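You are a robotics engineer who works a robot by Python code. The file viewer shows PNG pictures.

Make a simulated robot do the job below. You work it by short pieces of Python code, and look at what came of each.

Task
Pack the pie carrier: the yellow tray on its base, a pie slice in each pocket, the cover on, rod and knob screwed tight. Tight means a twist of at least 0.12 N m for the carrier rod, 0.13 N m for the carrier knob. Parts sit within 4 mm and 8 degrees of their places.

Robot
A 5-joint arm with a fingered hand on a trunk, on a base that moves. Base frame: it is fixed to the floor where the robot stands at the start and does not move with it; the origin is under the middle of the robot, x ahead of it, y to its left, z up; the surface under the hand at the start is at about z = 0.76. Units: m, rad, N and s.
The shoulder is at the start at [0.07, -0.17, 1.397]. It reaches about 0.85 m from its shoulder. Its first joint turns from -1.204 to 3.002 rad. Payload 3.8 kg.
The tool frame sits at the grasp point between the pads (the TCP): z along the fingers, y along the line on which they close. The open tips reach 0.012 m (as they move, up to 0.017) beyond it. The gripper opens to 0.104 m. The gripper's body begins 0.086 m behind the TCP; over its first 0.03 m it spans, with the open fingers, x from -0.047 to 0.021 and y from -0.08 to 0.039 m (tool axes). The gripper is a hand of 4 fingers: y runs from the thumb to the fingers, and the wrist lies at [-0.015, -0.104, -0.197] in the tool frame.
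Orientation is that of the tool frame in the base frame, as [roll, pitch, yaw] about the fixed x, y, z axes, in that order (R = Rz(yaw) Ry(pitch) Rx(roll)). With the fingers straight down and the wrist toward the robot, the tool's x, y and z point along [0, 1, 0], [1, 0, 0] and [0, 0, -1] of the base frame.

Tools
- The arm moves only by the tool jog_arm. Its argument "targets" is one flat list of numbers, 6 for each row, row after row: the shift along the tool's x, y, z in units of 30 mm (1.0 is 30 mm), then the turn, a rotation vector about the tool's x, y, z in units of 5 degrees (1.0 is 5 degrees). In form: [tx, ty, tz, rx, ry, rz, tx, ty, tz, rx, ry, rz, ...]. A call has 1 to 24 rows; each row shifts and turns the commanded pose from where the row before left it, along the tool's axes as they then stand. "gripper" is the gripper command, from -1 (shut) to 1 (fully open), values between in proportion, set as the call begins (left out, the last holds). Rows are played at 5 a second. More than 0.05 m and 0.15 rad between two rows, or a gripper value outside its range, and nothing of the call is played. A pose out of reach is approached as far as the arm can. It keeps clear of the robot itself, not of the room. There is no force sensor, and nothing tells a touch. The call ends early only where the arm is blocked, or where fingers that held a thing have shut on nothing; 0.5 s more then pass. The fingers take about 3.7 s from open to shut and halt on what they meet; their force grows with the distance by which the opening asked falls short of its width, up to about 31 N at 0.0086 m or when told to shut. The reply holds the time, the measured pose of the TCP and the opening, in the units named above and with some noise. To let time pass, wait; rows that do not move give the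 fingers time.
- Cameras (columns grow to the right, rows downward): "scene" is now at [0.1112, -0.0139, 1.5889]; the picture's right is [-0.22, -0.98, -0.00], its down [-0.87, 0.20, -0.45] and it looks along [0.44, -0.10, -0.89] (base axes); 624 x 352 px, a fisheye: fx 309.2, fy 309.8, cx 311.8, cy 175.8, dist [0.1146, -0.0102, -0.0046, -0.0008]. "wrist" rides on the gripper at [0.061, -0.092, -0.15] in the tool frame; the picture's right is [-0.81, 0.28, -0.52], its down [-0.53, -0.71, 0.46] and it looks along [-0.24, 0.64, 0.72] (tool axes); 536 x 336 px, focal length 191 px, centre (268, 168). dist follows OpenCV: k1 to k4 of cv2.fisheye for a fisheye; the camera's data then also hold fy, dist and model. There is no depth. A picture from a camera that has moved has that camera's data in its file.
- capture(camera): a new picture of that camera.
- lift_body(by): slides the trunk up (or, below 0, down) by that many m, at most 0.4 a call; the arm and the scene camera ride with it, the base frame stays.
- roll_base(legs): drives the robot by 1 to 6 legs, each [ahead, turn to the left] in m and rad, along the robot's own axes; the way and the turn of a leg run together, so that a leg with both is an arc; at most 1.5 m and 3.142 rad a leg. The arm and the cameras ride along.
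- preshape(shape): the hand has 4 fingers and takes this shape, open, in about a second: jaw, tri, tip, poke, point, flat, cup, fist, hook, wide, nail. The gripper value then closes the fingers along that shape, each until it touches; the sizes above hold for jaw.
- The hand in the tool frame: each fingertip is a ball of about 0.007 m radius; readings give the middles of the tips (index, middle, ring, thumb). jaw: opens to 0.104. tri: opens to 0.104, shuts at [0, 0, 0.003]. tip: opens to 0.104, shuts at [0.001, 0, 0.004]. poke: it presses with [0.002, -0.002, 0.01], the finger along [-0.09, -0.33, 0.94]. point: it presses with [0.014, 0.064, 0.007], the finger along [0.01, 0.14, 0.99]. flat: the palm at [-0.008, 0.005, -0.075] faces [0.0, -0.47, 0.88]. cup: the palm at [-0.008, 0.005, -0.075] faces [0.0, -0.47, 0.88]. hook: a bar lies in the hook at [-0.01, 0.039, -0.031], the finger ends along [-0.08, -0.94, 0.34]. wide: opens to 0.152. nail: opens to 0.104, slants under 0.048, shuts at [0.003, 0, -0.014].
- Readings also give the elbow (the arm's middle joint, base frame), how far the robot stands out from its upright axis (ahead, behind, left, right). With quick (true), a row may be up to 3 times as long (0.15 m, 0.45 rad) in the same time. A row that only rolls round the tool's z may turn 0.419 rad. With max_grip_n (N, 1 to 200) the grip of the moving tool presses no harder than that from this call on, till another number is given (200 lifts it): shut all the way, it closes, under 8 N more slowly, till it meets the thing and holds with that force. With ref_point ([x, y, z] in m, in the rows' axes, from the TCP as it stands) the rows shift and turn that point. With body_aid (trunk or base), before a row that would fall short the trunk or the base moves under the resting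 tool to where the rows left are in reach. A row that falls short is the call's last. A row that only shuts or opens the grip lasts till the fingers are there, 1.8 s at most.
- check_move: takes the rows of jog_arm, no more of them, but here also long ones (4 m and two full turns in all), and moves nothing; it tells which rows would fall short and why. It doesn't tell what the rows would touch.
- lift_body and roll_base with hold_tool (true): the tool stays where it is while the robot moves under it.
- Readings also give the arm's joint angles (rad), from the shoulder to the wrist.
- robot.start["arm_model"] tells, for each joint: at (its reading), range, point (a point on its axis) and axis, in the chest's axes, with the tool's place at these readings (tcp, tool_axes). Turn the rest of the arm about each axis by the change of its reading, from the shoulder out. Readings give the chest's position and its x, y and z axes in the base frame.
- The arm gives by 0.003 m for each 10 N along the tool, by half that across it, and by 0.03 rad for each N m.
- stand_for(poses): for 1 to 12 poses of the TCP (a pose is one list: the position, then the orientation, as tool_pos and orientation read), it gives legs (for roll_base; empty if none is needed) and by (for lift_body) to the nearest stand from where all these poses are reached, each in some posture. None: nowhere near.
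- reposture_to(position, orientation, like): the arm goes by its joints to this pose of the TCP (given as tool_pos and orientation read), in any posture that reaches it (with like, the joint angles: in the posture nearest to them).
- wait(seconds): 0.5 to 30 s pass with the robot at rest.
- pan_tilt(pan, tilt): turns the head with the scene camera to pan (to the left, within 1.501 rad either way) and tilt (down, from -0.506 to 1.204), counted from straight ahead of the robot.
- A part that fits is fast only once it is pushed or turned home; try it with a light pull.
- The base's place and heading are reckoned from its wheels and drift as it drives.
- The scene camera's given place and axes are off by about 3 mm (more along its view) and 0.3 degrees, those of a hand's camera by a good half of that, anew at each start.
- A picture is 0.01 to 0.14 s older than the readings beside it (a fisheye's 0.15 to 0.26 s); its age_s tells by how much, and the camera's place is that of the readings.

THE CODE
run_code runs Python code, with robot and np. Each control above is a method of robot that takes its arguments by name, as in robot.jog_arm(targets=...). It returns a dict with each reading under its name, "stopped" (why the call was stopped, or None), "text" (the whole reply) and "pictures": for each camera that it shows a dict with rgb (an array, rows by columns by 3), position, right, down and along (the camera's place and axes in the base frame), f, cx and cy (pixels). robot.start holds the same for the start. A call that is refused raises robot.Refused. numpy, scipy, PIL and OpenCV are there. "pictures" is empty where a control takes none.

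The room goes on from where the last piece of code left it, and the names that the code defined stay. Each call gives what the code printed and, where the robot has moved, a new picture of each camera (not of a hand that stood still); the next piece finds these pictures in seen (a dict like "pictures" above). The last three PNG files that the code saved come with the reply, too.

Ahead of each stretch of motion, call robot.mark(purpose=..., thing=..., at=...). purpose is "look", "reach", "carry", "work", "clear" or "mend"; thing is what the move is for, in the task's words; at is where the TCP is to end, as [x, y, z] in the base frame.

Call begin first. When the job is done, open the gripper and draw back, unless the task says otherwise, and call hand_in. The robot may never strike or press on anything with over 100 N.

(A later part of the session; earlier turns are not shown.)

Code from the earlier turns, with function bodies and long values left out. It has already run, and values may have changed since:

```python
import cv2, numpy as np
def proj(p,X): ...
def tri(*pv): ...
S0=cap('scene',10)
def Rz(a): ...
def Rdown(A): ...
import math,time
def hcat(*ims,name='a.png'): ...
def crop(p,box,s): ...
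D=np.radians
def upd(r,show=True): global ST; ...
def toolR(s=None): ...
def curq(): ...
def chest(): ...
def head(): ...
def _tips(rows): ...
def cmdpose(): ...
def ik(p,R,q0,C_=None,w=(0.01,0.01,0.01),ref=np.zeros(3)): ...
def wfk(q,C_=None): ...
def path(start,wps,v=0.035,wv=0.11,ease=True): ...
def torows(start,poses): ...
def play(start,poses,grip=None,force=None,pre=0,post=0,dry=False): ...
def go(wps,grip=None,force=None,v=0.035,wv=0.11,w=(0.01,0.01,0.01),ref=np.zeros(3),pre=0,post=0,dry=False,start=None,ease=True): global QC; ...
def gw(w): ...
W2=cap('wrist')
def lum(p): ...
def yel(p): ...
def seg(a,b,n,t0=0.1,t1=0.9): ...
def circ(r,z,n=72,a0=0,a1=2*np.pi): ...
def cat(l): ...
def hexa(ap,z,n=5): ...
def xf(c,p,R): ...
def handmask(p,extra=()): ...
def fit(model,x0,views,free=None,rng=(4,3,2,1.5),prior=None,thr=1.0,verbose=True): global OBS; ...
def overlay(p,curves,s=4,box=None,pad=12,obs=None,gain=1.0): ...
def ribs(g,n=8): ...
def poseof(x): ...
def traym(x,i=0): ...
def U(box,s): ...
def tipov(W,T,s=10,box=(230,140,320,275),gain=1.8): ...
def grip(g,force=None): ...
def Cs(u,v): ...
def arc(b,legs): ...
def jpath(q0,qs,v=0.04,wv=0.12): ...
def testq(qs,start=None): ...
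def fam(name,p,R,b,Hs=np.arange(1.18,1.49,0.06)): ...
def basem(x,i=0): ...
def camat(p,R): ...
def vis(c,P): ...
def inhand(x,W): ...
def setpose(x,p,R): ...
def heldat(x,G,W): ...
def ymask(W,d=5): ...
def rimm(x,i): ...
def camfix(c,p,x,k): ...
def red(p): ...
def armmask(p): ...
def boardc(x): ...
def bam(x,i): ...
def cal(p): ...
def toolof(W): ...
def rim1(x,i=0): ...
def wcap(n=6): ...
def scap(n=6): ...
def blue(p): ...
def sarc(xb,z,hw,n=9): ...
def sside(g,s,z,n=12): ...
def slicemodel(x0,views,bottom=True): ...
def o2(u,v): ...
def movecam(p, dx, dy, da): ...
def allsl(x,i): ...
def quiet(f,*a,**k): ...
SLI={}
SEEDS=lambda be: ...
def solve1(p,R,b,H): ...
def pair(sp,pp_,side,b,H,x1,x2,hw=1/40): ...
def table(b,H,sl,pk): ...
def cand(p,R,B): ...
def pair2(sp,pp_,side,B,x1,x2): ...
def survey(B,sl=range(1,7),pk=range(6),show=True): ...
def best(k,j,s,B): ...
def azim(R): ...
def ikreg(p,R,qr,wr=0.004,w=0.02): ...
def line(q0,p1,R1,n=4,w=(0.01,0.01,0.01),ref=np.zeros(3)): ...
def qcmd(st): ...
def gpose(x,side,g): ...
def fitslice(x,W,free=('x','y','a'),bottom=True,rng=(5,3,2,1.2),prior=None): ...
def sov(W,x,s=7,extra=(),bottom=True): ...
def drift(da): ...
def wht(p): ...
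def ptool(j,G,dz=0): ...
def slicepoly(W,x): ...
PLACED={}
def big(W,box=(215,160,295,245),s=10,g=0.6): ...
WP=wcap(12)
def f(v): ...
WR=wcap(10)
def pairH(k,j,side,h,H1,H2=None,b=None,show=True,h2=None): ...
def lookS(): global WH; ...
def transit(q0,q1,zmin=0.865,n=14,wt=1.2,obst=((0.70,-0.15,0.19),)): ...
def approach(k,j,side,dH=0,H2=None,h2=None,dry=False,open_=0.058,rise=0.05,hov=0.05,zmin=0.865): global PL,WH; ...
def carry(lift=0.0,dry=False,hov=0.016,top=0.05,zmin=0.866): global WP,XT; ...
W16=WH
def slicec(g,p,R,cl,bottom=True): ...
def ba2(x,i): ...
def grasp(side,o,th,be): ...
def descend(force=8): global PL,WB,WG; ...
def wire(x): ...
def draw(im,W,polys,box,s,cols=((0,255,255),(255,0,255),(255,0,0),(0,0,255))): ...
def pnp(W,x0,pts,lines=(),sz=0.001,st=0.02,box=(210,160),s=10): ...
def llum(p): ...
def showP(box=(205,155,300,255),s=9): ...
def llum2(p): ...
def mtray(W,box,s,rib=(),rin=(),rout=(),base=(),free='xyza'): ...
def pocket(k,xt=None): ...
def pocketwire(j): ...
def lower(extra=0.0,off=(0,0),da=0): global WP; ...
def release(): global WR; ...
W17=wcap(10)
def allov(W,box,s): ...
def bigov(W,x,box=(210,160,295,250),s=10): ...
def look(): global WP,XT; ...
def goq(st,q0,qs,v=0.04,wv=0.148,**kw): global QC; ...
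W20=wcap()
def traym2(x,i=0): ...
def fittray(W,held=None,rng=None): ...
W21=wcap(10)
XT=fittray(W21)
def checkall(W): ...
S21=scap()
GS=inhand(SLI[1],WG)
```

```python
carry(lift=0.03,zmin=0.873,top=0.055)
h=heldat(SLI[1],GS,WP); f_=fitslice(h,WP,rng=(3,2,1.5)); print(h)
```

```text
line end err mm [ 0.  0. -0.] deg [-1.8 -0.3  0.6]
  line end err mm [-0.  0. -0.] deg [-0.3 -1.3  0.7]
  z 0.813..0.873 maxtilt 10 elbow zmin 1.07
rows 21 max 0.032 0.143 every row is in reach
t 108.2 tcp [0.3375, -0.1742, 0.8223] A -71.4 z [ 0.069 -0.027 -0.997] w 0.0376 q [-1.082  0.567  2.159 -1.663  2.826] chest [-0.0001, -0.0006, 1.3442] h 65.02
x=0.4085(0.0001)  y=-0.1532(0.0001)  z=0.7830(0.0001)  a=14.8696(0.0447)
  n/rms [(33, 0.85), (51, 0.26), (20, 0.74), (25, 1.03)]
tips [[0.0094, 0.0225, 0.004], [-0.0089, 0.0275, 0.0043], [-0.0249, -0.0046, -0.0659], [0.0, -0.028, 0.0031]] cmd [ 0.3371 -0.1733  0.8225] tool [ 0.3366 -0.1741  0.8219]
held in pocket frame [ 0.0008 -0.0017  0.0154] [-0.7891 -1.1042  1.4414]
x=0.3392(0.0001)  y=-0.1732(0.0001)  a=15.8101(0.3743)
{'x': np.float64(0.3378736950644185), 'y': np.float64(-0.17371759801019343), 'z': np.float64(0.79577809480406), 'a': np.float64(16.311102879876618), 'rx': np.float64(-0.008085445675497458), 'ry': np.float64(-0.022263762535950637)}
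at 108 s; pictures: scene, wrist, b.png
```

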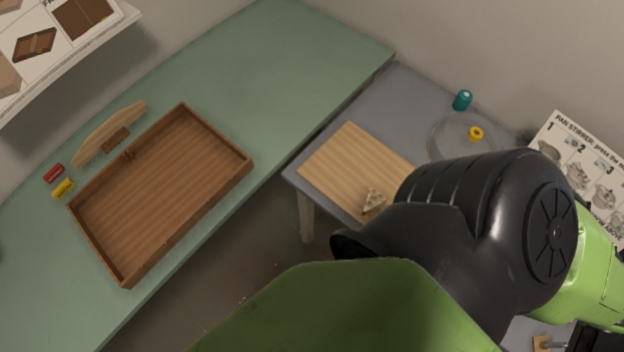

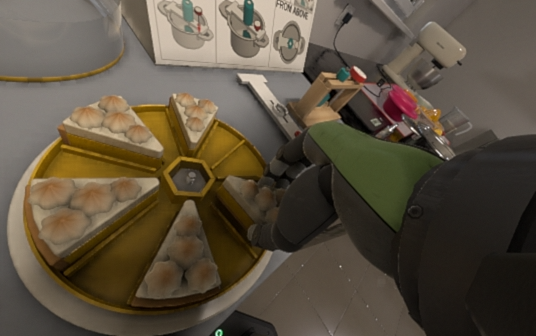

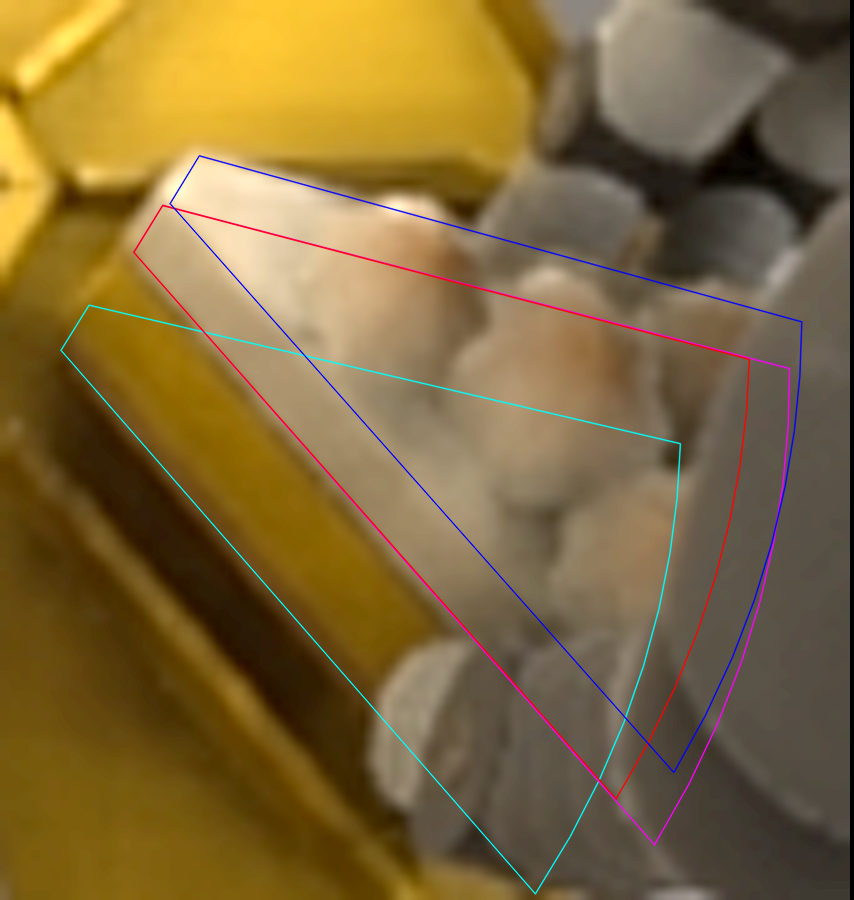

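```python
lower(extra=-0.0003,off=(-0.0003,0),da=0.4)
XT=fittray(WP,heldat(SLI[1],GS,WP)); showP(); checkall(WP)
```

```text
line end err mm [-0.  0. -0.] deg [-0.3 -1.3  0.2]
  line end err mm [-0.  0. -0.] deg [-0.2 -0.7  0.1]
  z 0.808..0.821 maxtilt 4 elbow zmin 1.17
rows 5 max 0.004 0.008 every row is in reach
t 109.5 tcp [0.3368, -0.1732, 0.807] A -72.3 z [ 0.059 -0.022 -0.998] w 0.0376 q [-1.049  0.539  2.107 -1.635  2.806] chest [0.0001, -0.0004, 1.3442] h 65.02
cmd [ 0.3359 -0.172   0.8075] tool [ 0.334  -0.1738  0.8074] [[0.0094, 0.0225, 0.004], [-0.0087, 0.0262, 0.0029], [-0.0249, -0.0046, -0.0659], [0.0, -0.028, 0.0031]]
held in pocket frame [-0.0018 -0.0005  0.001 ] [-0.1192 -0.7181  0.4462]
x=0.4067(0.0001)  y=-0.1542(0.0001)  z=0.7832(0.0001)  a=14.7480(0.0442)
  n/rms [(29, 0.64), (49, 0.36), (17, 0.73), (19, 1.07)]
held in pocket frame [ 0.0001 -0.0001  0.0008] [-0.1184 -0.7182  0.5679]
x=0.3554(0.0001)  y=-0.1007(0.0001)  a=-45.6391(0.1665)
   -> 2 [0.0001 0.0013 0.    ] -0.4
x=0.4780(0.0001)  y=-0.1345(0.0001)  a=-165.6118(0.1738)
   -> 0 [ 0.0004 -0.0009  0.    ] -0.4
x=0.4572(0.0001)  y=-0.2041(0.0001)  a=135.2322(0.2059)
   -> 5 [ 0.0034 -0.0007  0.    ] 0.5
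x=0.4252(0.0001)  y=-0.0836(0.0001)  a=-105.9985(0.1992)
   -> 1 [ 0.0013 -0.0008  0.    ] -0.7
at 109 s; pictures: scene, wrist, b.png
```

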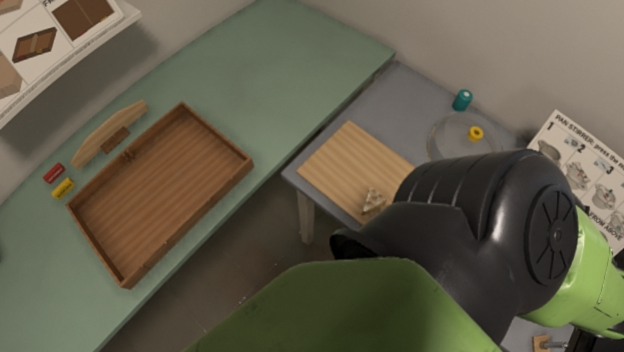

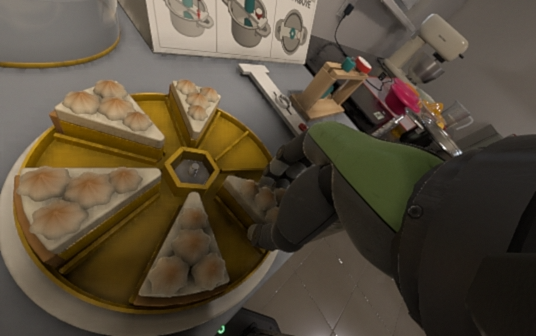

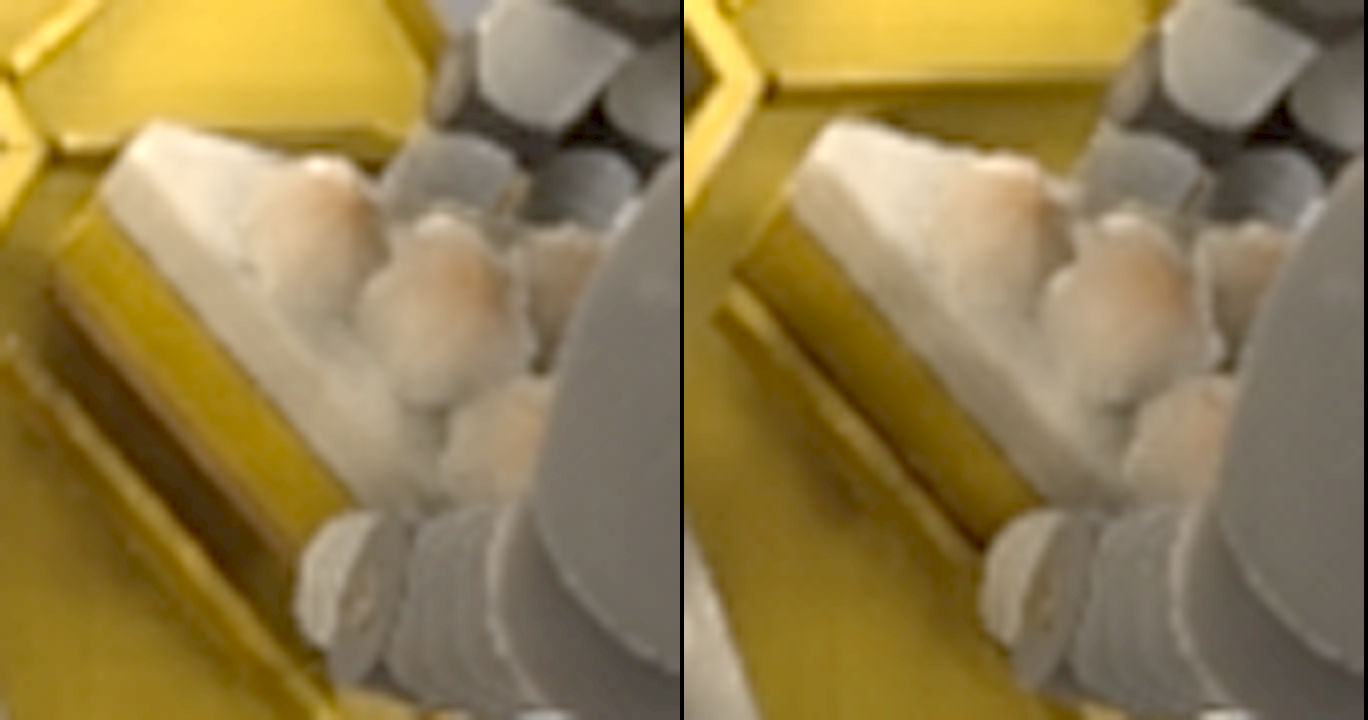

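```python
release(); XT=fittray(WR); checkall(WR); W23=WR; XT23=dict(XT)
hcat(allov(WR,(0,70,300,336),5),name='c.png')
XT.update(x=0.410,y=-0.1535,z=0.783)
def sweep(p,C_,As,q0=None):
    As=list(As); i0=len(As)//2; out={}
    q=ik(p,Rdown(D(As[i0])),q0 if q0 is not None else [-0.5,0.7,2.0,-1.4,1.9],C_=C_)[0]
    for rng_ in (range(i0,len(As)),range(i0,-1,-1)):
        qq=q
        for i in rng_:
            qq,ep,er=ik(p,Rdown(D(As[i])),qq,C_=C_,w=(.01,.01,.05)); out[i]=(qq,np.degrees(np.linalg.norm(er))+np.linalg.norm(ep)*3000)
    return [out[i] for i in range(len(As))]
def span(e,As,lim):
    b=(0,0,0);s=None
    for i,v in enumerate(list(e)+[99]):
        if v<=lim and s is None: s=i
        if v>lim and s is not None:
            if As[i-1]-As[s]>b[0]: b=(As[i-1]-As[s],As[s],As[i-1])
            s=None
    return b
t=time.time(); RES=[]; As=list(range(-130,61,10))
for back in (0,0.06,0.12):
  for h in range(20,66,5):
    for H in (1.3,1.34,1.38,1.42,1.46):
        e=[a[1] for a in sweep([0.41,-0.1535,0.87],(np.array([-back*0.77,-back*0.64,H]),Rz(D(h))),As)]
        RES.append((span(e,As,4.5),span(e,As,2.5),back,h,H))
for r in sorted(RES,key=lambda r:-r[0][0]-0.3*r[1][0])[:25]: print(r)
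print(time.time()-t)
```

```text
t 110.8 tcp [0.3368, -0.173, 0.807] A -72.3 z [ 0.059 -0.022 -0.998] w 0.0513 q [-1.049  0.539  2.107 -1.634  2.805] chest [0.0001, -0.0005, 1.3442] h 65.02
[[0.0091, 0.0332, 0.0039], [-0.0086, 0.0329, 0.0041], [-0.0254, -0.0069, -0.0561], [0.0, -0.0341, 0.0028]]
x=0.4069(0.0001)  y=-0.1541(0.0001)  z=0.7827(0.0001)  a=14.6995(0.0430)
  n/rms [(30, 0.64), (48, 0.38), (18, 0.78), (29, 1.04)]
x=0.3556(0.0001)  y=-0.1008(0.0001)  a=-45.6667(0.1562)
   -> 2 [0.0003 0.001  0.    ] -0.4
x=0.4784(0.0001)  y=-0.1347(0.0001)  a=-165.6056(0.1763)
   -> 0 [ 0.0002 -0.0006  0.    ] -0.3
x=0.4575(0.0001)  y=-0.2044(0.0001)  a=135.4366(0.2174)
   -> 5 [ 0.0029 -0.0006  0.    ] 0.7
x=0.4254(0.0001)  y=-0.0836(0.0001)  a=-106.1159(0.1941)
   -> 1 [ 0.0014 -0.0007  0.    ] -0.8
x=0.3363(0.0002)  y=-0.1737(0.0001)  a=14.5735(0.3898)
   -> 3 [ 0.0011 -0.0011  0.    ] -0.1
((130, -70, 60), (90, -70, 20), 0.12, 50, 1.38)
((130, -90, 40), (30, 10, 40), 0.12, 50, 1.42)
((130, -70, 60), (30, -60, -30), 0.12, 55, 1.42)
((100, -60, 40), (90, -60, 30), 0.12, 45, 1.34)
((110, -80, 30), (40, -20, 20), 0.12, 45, 1.38)
((80, -60, 20), (30, -20, 10), 0.06, 40, 1.34)
((70, -10, 60), (50, 0, 50), 0, 30, 1.34)
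((80, -80, 0), (10, -70, -60), 0.06, 45, 1.38)
((70, -40, 30), (20, -30, -10), 0.06, 35, 1.3)
((70, -60, 10), (20, -20, 0), 0.12, 50, 1.34)
((60, -50, 10), (50, -50, 0), 0.06, 40, 1.3)
((60, -60, 0), (50, -60, -10), 0.06, 45, 1.34)
((70, -20, 50), (10, -10, 0), 0, 25, 1.3)
((60, -60, 0), (30, -40, -10), 0, 35, 1.3)
((50, -30, 20), (30, -20, 10), 0, 30, 1.3)
((50, -70, -20), (30, -60, -30), 0.06, 50, 1.38)
((50, -20, 30), (20, -10, 10), 0.06, 35, 1.34)
((50, -10, 40), (20, 10, 30), 0.06, 40, 1.38)
((50, -50, 0), (20, -30, -10), 0.12, 55, 1.38)
((50, -70, -20), (10, -70, -60), 0, 40, 1.34)
((40, -60, -20), (30, -50, -20), 0, 40, 1.3)
((40, -70, -30), (20, -60, -40), 0, 45, 1.34)
((40, -50, -10), (20, -40, -20), 0.06, 50, 1.34)
((40, -50, -10), (20, -40, -20), 0.12, 40, 1.3)
((40, -50, -10), (20, -40, -20), 0.12, 60, 1.42)
23.761054277420044
at 111 s; pictures: scene, wrist, b.png, c.png
```

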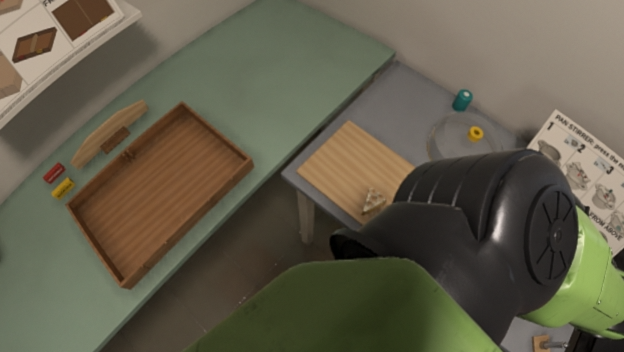

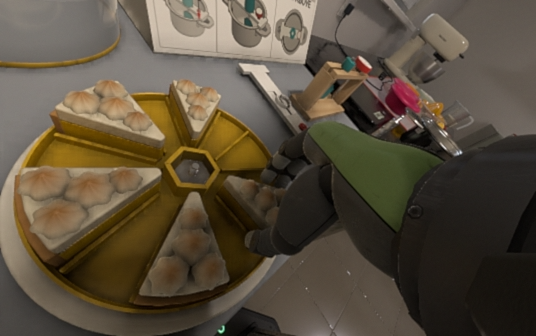

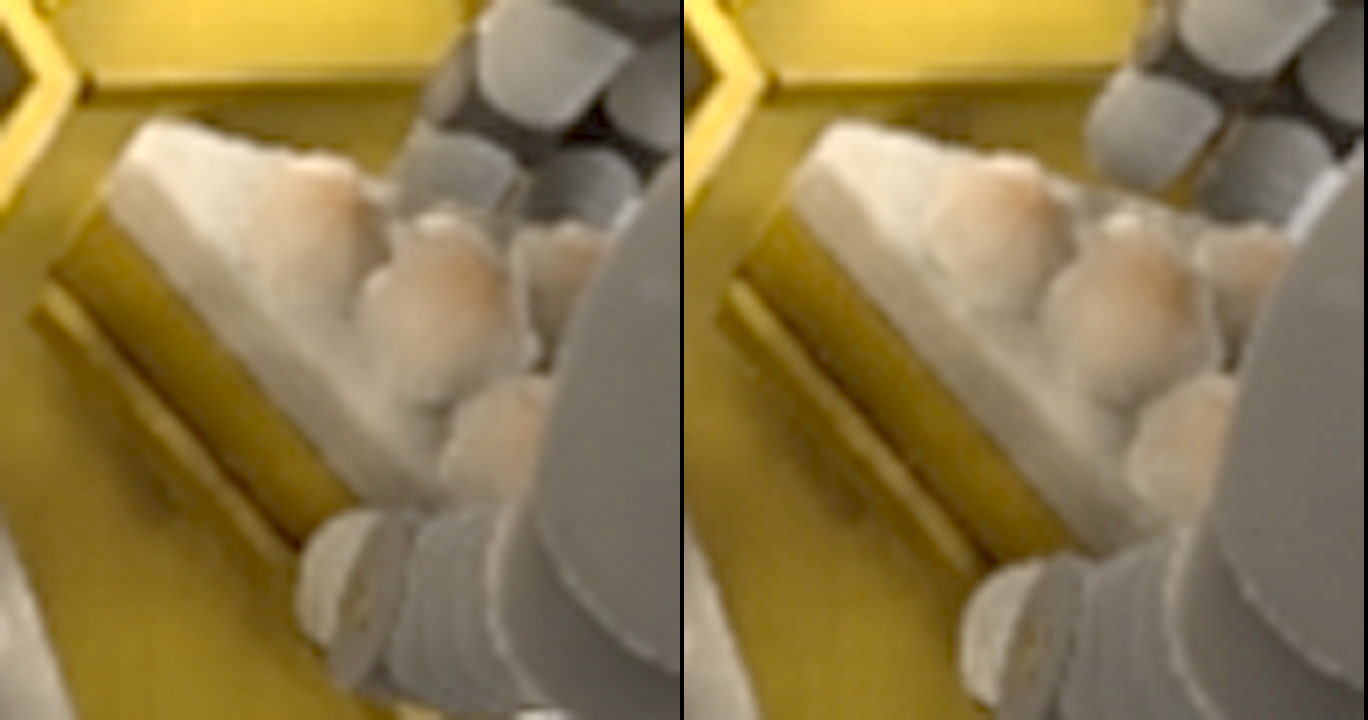

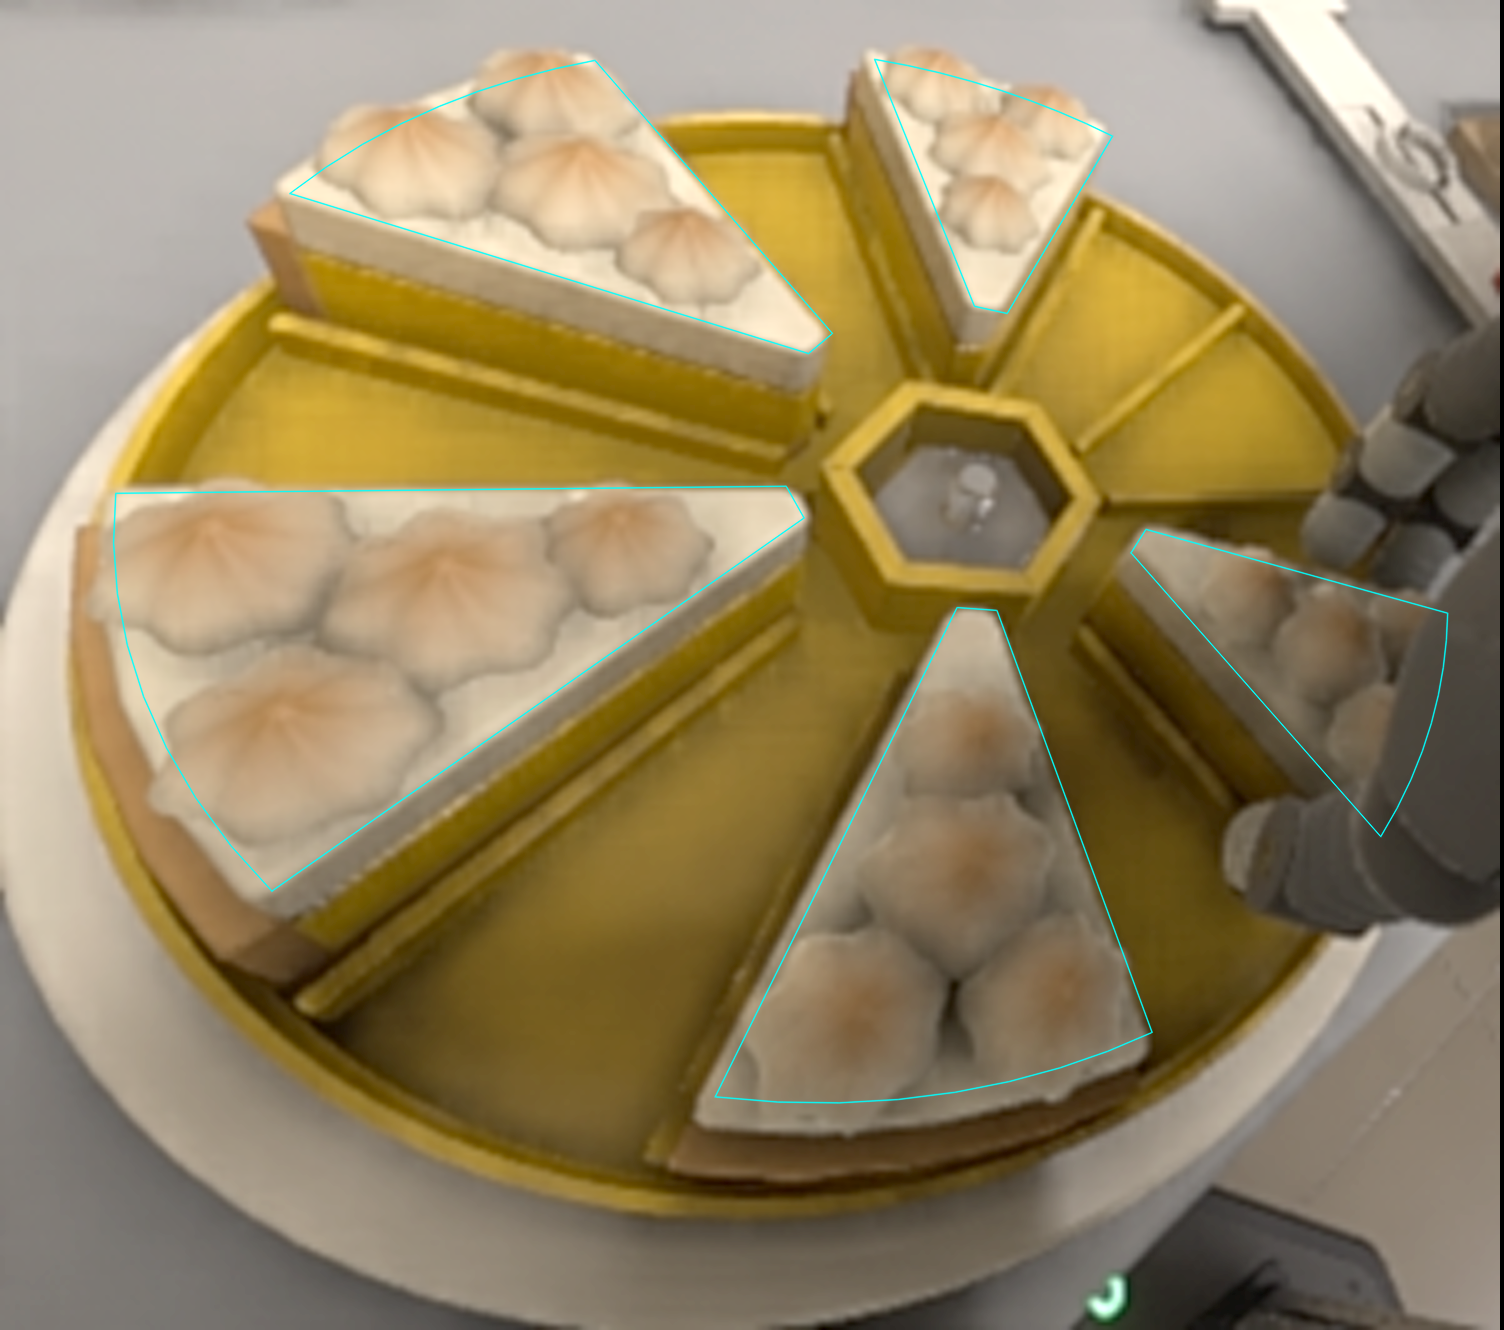

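```python
def around(W,X_,r=22,s=10,g=0.8):
    u=proj(W,X_); H_,W_=W['rgb'].shape[:2]; x0=int(np.clip(u[0]-r,0,W_-2*r)); y0=int(np.clip(u[1]-r,0,H_-2*r)); print('box',x0,y0,end='; ')
    return big(W,(x0,y0,x0+2*r,y0+2*r),s,g)
S0c=cal(S0)
hcat(around(W16,[0.235,-0.51,0.83],26,10),around(S0c,[0.235,-0.51,0.83],26,10),around(S21,[0.235,-0.51,0.83],26,10))
hcat(around(W16,[0.29,-0.33,0.78],16,14),around(W21,[0.29,-0.33,0.78],26,9),around(W20,[0.29,-0.33,0.78],22,10),name='b.png')
hcat(big(W17,(0,20,210,230),4),big(cal(W2),(195,270,335,336),6),name='c.png')
```

```text
box 229 0; box 452 201; box 522 286; box 241 50; box 328 284; box 289 292;
at 111 s; pictures: a.png, b.png, c.png
```

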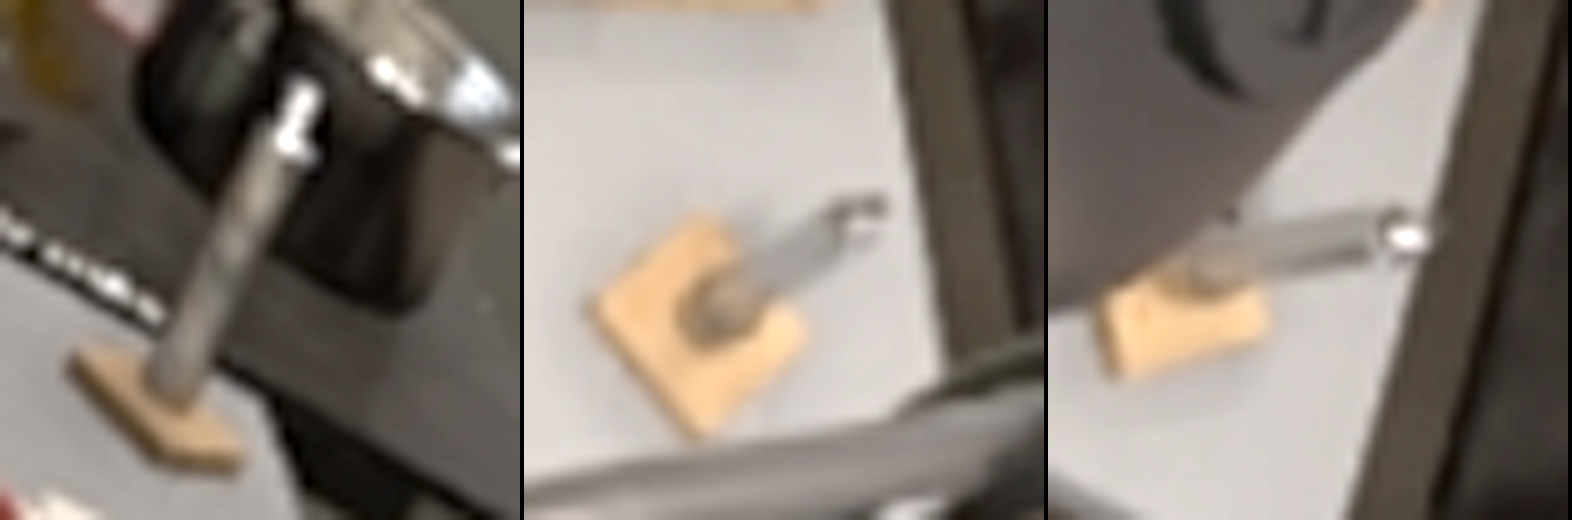

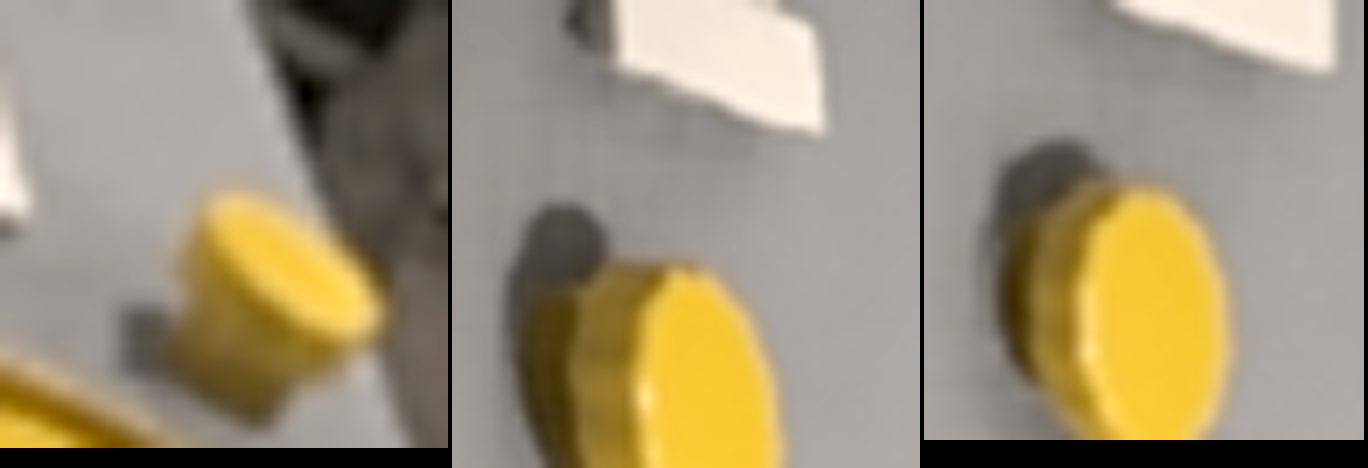

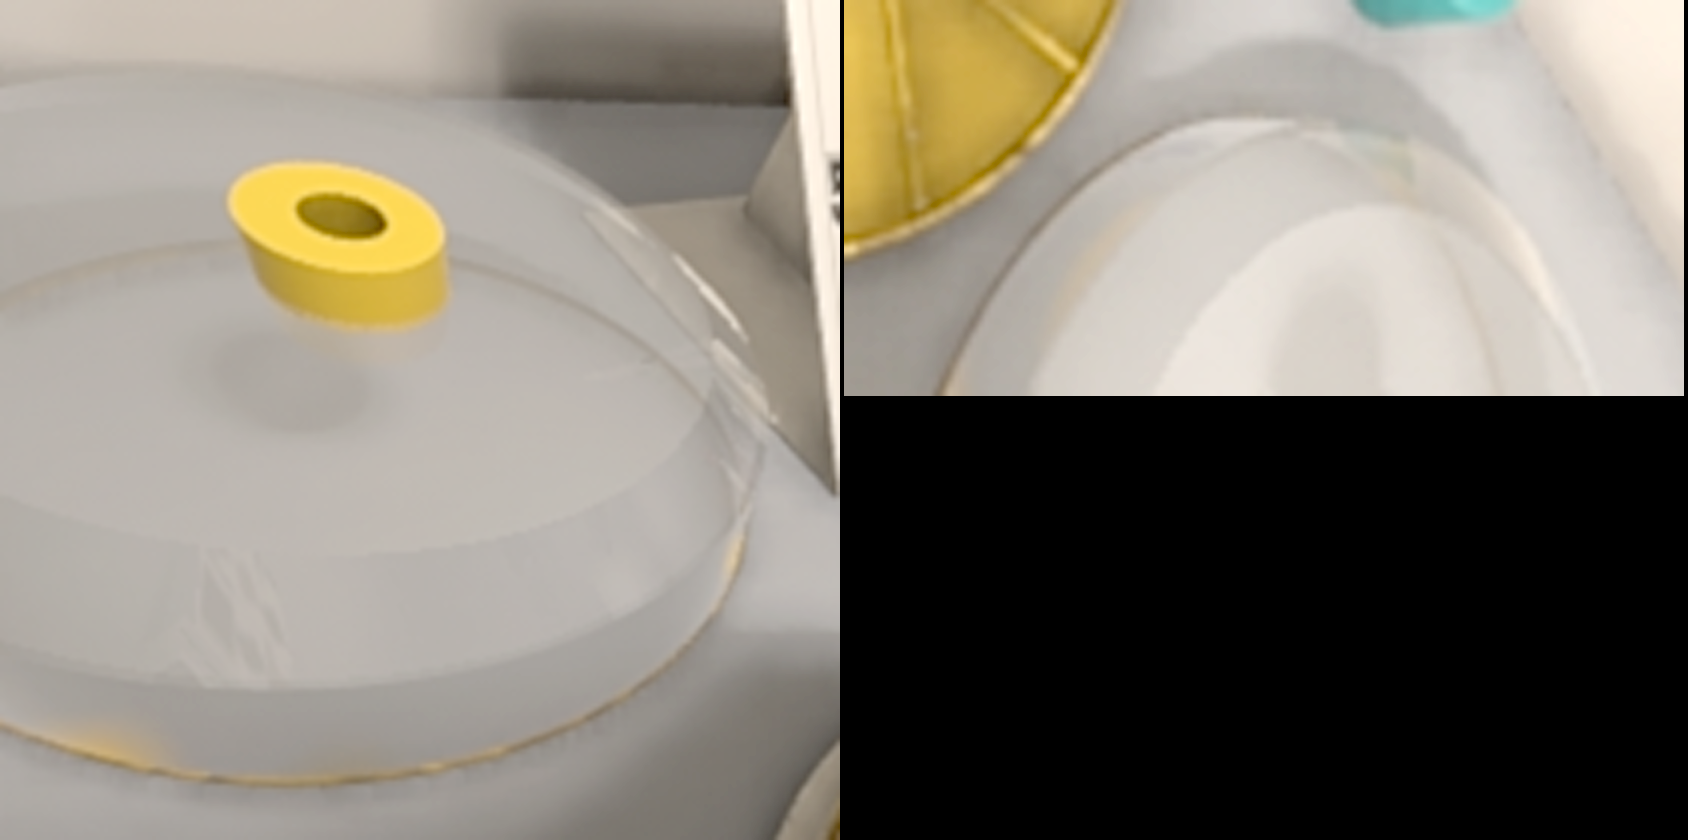

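```python
t=time.time(); RES=[]; As=list(range(-160,41,10))
for X_ in (0.2,0.26,0.32,0.38):
  for dep in (0.44,0.48,0.52,0.56):
    bst=[]
    for Y_ in np.arange(-0.42,-0.62,-0.015):
        o=sweep([X_,Y_,0],(np.array([0,0,dep]),np.eye(3)),As); e=[a[1] for a in o]
        bst.append((span(e,As,3.5),span(e,As,2),X_,round(float(Y_),3),dep,round(math.hypot(X_,Y_),3)))
    print(max(bst,key=lambda r:r[0][0]+0.5*r[1][0]))
print(time.time()-t)
```

```text
((10, -80, -70), (0, 0, 0), 0.2, -0.42, 0.44, 0.465)
((30, -100, -70), (20, -90, -70), 0.2, -0.42, 0.48, 0.465)
((40, -120, -80), (10, -110, -100), 0.2, -0.42, 0.52, 0.465)
((50, -70, -20), (40, -60, -20), 0.2, -0.6, 0.56, 0.632)
((10, -60, -50), (0, 0, 0), 0.26, -0.42, 0.44, 0.494)
((70, -110, -40), (60, -110, -50), 0.26, -0.42, 0.48, 0.494)
((130, -120, 10), (80, -120, -40), 0.26, -0.435, 0.52, 0.507)
((120, -130, -10), (100, -120, -20), 0.26, -0.465, 0.56, 0.533)
((30, -100, -70), (10, -100, -90), 0.32, -0.42, 0.44, 0.528)
((70, -110, -40), (50, -110, -60), 0.32, -0.42, 0.48, 0.528)
((90, -130, -40), (70, -130, -60), 0.32, -0.45, 0.52, 0.552)
((100, -140, -40), (80, -130, -50), 0.32, -0.48, 0.56, 0.577)
((30, -100, -70), (20, -100, -80), 0.38, -0.435, 0.44, 0.578)
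((60, -120, -60), (20, -90, -70), 0.38, -0.45, 0.48, 0.589)
((90, -160, -70), (70, -150, -80), 0.38, -0.51, 0.52, 0.636)
((90, -160, -70), (20, -160, -140), 0.38, -0.525, 0.56, 0.648)
63.731624364852905
at 111 s; pictures: none, as the robot has not moved
```

```python
a=U((229,0),10);b_=U((452,201),10);c_=U((522,286),10)
print('rod foot',tri((W16,a(170,395)),(S0c,b_(718-524,310)),(S21,c_(1205-1048,265))))
print('rod shoulder',tri((W16,a(285,140)),(S0c,b_(852-524,222)),(S21,c_(1388-1048,236))))
print('rod top',tri((W16,a(305,88)),(S0c,b_(873-524,206)),(S21,c_(1420-1048,232))))
print('knob top',tri((W16,U((241,50),14)(290,265)),(W20,U((289,292),10)(1155-924,320))))
for H in (1.30,1.31,1.32):
    for h2 in (15,20,25): pairH(6,4,-1,head(),H,h2=D(h2))
```

```text
rod foot (array([ 0.2391, -0.5185,  0.7691]), [array([-0.5, -1.2]), array([-0.5,  0.1]), array([-0.7,  0.9])])
rod shoulder (array([ 0.2392, -0.5151,  0.8516]), [array([-0.3, -0.5]), array([-1. ,  0.1]), array([0.6, 0.7])])
rod top (array([ 0.2394, -0.5142,  0.8657]), [array([-0.1,  0.1]), array([-0.9, -0. ]), array([0.9, 0.4])])
knob top (array([ 0.2832, -0.3213,  0.7844]), [array([-0.2, -0.5]), array([-0.6,  0.4])])
S6 P4 -1 h65.0 15.0 H1.300 1.300 cost 5.58 res 0.8 [-1.03  1.15  2.11 -0.54  0.9 ] [-0.43  0.5   2.14 -1.34  0.73] [ 2.7 -7.7  6.2]
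S6 P4 -1 h65.0 20.0 H1.300 1.300 cost 5.94 res 0.9 [-1.01  1.12  2.12 -0.58  0.86] [-0.52  0.61  2.16 -1.34  0.91] [ 2.  -9.   6.3]
S6 P4 -1 h65.0 25.0 H1.300 1.300 cost 6.47 res 1.2 [-1.    1.1   2.13 -0.6   0.83] [-0.63  0.72  2.18 -1.32  1.1 ] [  2.3 -10.2   6.2]
S6 P4 -1 h65.0 15.0 H1.310 1.310 cost 2.55 res 0.7 [-1.03  1.13  2.03 -0.39  0.87] [-0.48  0.53  2.12 -1.18  0.76] [ 5.2 -4.9  3.6]
S6 P4 -1 h65.0 20.0 H1.310 1.310 cost 2.27 res 0.9 [-1.04  1.16  2.   -0.29  0.89] [-0.64  0.69  2.13 -1.05  1.02] [ 7.4 -2.5  2.3]
S6 P4 -1 h65.0 25.0 H1.310 1.310 cost 2.09 res 0.4 [-1.04  1.16  2.01 -0.31  0.93] [-0.76  0.82  2.14 -1.04  1.28] [ 5.3 -1.9  3.4]
S6 P4 -1 h65.0 15.0 H1.320 1.320 cost 0.06 res 0.1 [-1.02  1.1   1.9  -0.12  0.91] [-0.58  0.59  2.07 -0.92  0.91] [ 5.7  2.4 -1.3]
S6 P4 -1 h65.0 20.0 H1.320 1.320 cost 2.66 res 1.2 [-1.02  1.09  1.94 -0.22  0.92] [-0.65  0.68  2.09 -0.99  1.1 ] [3.4 0.8 1.2]
S6 P4 -1 h65.0 25.0 H1.320 1.320 cost 6.43 res 1.8 [-1.    1.05  2.   -0.38  0.91] [-0.7   0.75  2.11 -1.11  1.29] [-0.9 -2.1  3.5]
at 111 s; pictures: none, as the robot has not moved
```

```python
SLI[6].update(x=0.4265,y=0.0495,a=164.0)
approach(6,4,-1,dH=-0.024,h2=D(15),rise=0.052,hov=0.03,zmin=0.866,dry=True)
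```

```text
S6 P4 -1 h65.0 15.0 H1.320 1.320 cost 0.32 res 0.4 [-1.01  1.1   1.89 -0.11  0.92] [-0.58  0.59  2.07 -0.92  0.91] [ 5.5  2.4 -1.5]
  line end err mm [-0.  0. -0.] deg [-2.5 -2.5  0.8]
  z 0.826..0.866 maxtilt 16 elbow zmin 1.18
    [ 0.336 -0.172  0.826] A -72 tilt 5 [-1.08  0.57  2.17 -1.68  2.83]
    [ 0.338 -0.169  0.86 ] A -70 tilt 7 [-1.12  0.62  2.29 -1.79  2.87]
    [ 0.353 -0.146  0.865] A -63 tilt 4 [-1.12  0.68  2.32 -1.76  2.79]
    [ 0.367 -0.123  0.866] A -55 tilt 3 [-1.11  0.74  2.33 -1.7   2.71]
    [ 0.379 -0.102  0.866] A -48 tilt 3 [-1.1   0.79  2.34 -1.64  2.63]
    [ 0.388 -0.081  0.866] A -40 tilt 5 [-1.09  0.84  2.34 -1.57  2.55]
    [ 0.396 -0.062  0.866] A -32 tilt 6 [-1.08  0.89  2.34 -1.5   2.47]
    [ 0.403 -0.043  0.866] A -24 tilt 8 [-1.08  0.94  2.33 -1.43  2.39]
    [ 0.408 -0.026  0.866] A -17 tilt 9 [-1.08  0.99  2.32 -1.35  2.31]
    [ 0.411 -0.009  0.866] A -9 tilt 10 [-1.07  1.03  2.31 -1.27  2.23]
    [0.414 0.006 0.866] A -1 tilt 11 [-1.07  1.08  2.3  -1.19  2.15]
    [0.415 0.021 0.866] A 7 tilt 12 [-1.07  1.12  2.28 -1.1   2.07]
    [0.416 0.034 0.866] A 15 tilt 12 [-1.06  1.16  2.26 -1.01  2.  ]
    [0.416 0.046 0.865] A 23 tilt 13 [-1.06  1.2   2.24 -0.91  1.92]
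    [0.416 0.057 0.866] A 32 tilt 13 [-1.06  1.24  2.22 -0.81  1.84]
    [0.416 0.066 0.865] A 40 tilt 14 [-1.06  1.28  2.19 -0.7   1.76]
    [0.415 0.074 0.866] A 48 tilt 14 [-1.07  1.32  2.16 -0.59  1.69]
    [0.415 0.08  0.865] A 56 tilt 14 [-1.07  1.35  2.12 -0.47  1.61]
    [0.415 0.084 0.865] A 64 tilt 14 [-1.08  1.39  2.07 -0.34  1.54]
    [0.416 0.084 0.865] A 71 tilt 15 [-1.08  1.42  2.02 -0.2   1.46]
    [0.418 0.08  0.864] A 79 tilt 15 [-1.1   1.44  1.95 -0.04  1.37]
    [0.426 0.06  0.856] A 86 tilt 16 [-1.11  1.42  1.85  0.14  1.25]
    [0.429 0.05  0.852] A 87 tilt 16 [-1.12  1.4   1.81  0.2   1.21]
rows 23 max 0.034 0.138 every row is in reach
at 111 s; pictures: scene, wrist
```

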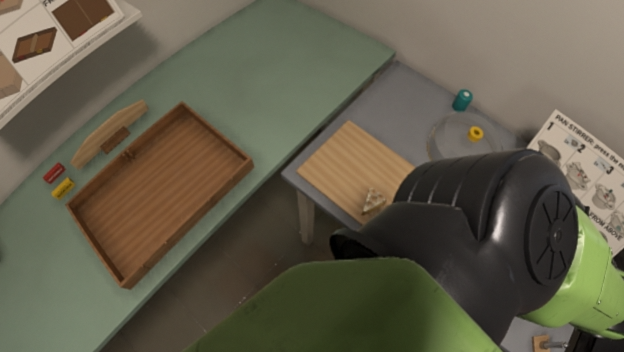

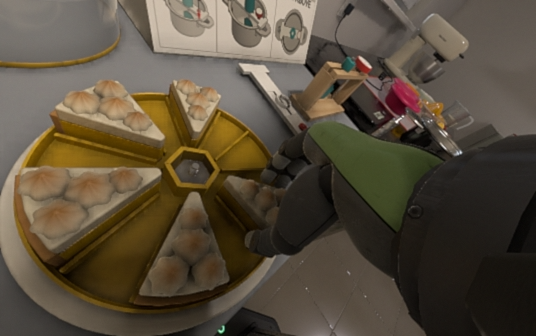

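```python
for h2 in (6,9,12): pairH(6,4,-1,head(),1.32,1.40,h2=D(h2))
approach(6,4,-1,dH=-0.024,H2=1.40,h2=D(10),rise=0.052,hov=0.02,zmin=0.866)
hcat(sov(WH,SLI[6]),bigov(WH,SLI[6],(190,160,290,260),8))
```

```text
S6 P4 -1 h65.0 6.0 H1.320 1.400 cost 0.02 res 0.0 [-1.01  1.1   1.9  -0.13  0.91] [-0.36  0.28  1.74 -0.73  0.47] [ 5.5  1.7 -1.5]
S6 P4 -1 h65.0 9.0 H1.320 1.400 cost 0.09 res 0.1 [-1.02  1.1   1.88 -0.09  0.92] [-0.41  0.33  1.75 -0.69  0.58] [ 5.5  3.  -2. ]
S6 P4 -1 h65.0 12.0 H1.320 1.400 cost 0.51 res 0.3 [-1.02  1.11  1.86 -0.04  0.94] [-0.47  0.39  1.75 -0.64  0.69] [ 5.9  4.6 -2.7]
S6 P4 -1 h65.0 10.0 H1.320 1.400 cost 0.18 res 0.2 [-1.02  1.1   1.87 -0.07  0.93] [-0.43  0.35  1.75 -0.67  0.62] [ 5.5  3.6 -2.3]
  line end err mm [-0.  0. -0.] deg [-2.5 -2.5  0.8]
  z 0.827..0.866 maxtilt 10 elbow zmin 1.18
rows 22 max 0.034 0.141 every row is in reach
t 115.7 tcp [0.4294, 0.0513, 0.8415] A 81.9 z [-0.109 -0.075 -0.991] w 0.0565 q [-1.107  1.346  1.948 -0.14   1.143] chest [0.0003, 0.0008, 1.3451] h 65.02
x=0.4265(0.0002)  y=0.0514(0.0001)  a=164.2667(0.2417)
moved by -3.965724877097454e-06 0.0019199368638315034 0.2667140205679459
x=0.4262(0.0001)  y=0.0505(0.0002)  z=0.7757(0.0006)  a=164.2845(0.2315)
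at 116 s; pictures: scene, wrist, a.png
```

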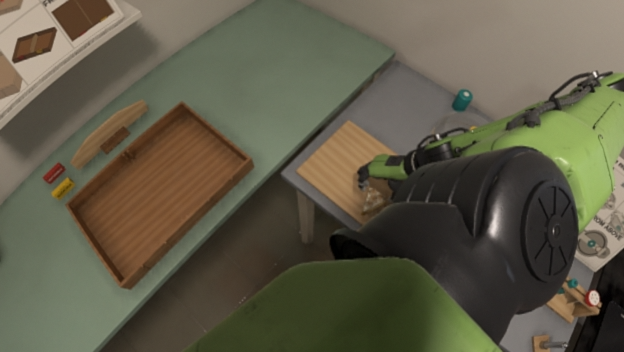

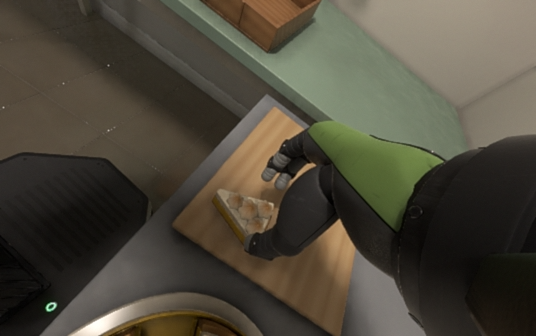

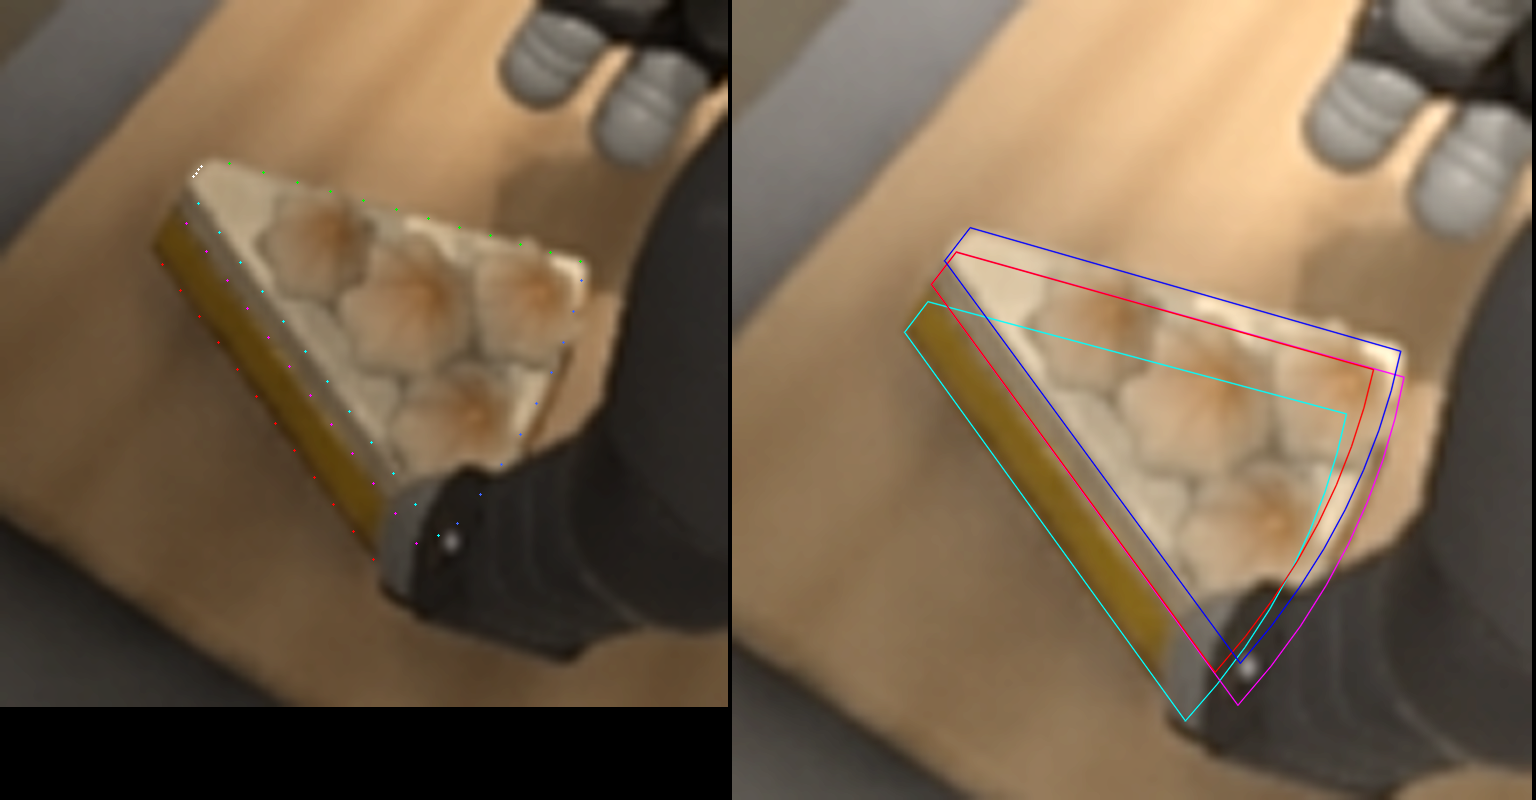

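```python
upd(robot.lift_body(by=-0.025)); lookS(); descend()
GS=inhand(SLI[6],WG); print(GS[0])
```

```text
t 116.7 tcp [0.4291, 0.0498, 0.8173] A 81.8 z [-0.109 -0.075 -0.991] w 0.0565 q [-1.107  1.346  1.95  -0.143  1.143] chest [0.0006, 0.0002, 1.3195] h 65.02
x=0.4271(0.0001)  y=0.0509(0.0001)  a=164.4985(0.2349)
moved by 0.0006412073383286199 -0.0004930115730540224 0.23175556658810592
x=0.4271(0.0001)  y=0.0508(0.0009)  z=0.7737(0.0020)  a=164.5124(0.2377)
S6 P4 -1 h65.0 10.0 H1.319 1.400 cost 0.24 res 0.2 [-1.02  1.11  1.87 -0.06  0.93] [-0.43  0.36  1.75 -0.67  0.62] [ 5.5  3.7 -2.5]
cmd-meas [ 0.0002  0.0008 -0.001 ]
  line end err mm [-0.   0.  -0.1] deg [-3.3  2.3  1.6]
  line end err mm [-0. -0.  0.] deg [ 0.2 -0.2 -0.1]
  z 0.799..0.813 maxtilt 6 elbow zmin 1.21
rows 3 max 0.011 0.078 every row is in reach
t 117.6 tcp [0.4289, 0.0521, 0.7998] A 80.2 z [-0.055  0.061 -0.997] w 0.0565 q [-1.014  1.101  1.876 -0.059  0.922] chest [0.001, 0.0004, 1.3196] h 65.02
aim [0.4296 0.0511 0.7989] at [0.4284 0.0519 0.7988]
x=0.4274(0.0002)  y=0.0513(0.0001)  a=164.2804(0.2675)
t 119.3 tcp [0.429, 0.0518, 0.7998] A 80.1 z [-0.056  0.058 -0.997] w 0.037 q [-1.016  1.103  1.876 -0.061  0.923] chest [0.0009, 0.0001, 1.3196] h 65.01
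[[0.0078, 0.0213, 0.0039], [-0.0089, 0.0269, 0.0043], [-0.0253, -0.007, -0.0614], [0.0005, -0.0274, 0.0034]]
x=0.4281(0.0001)  y=0.0508(0.0001)  a=165.3326(0.2794)
[-0.0014 -0.0021  0.0255]
at 119 s; pictures: scene, wrist, a.png
```

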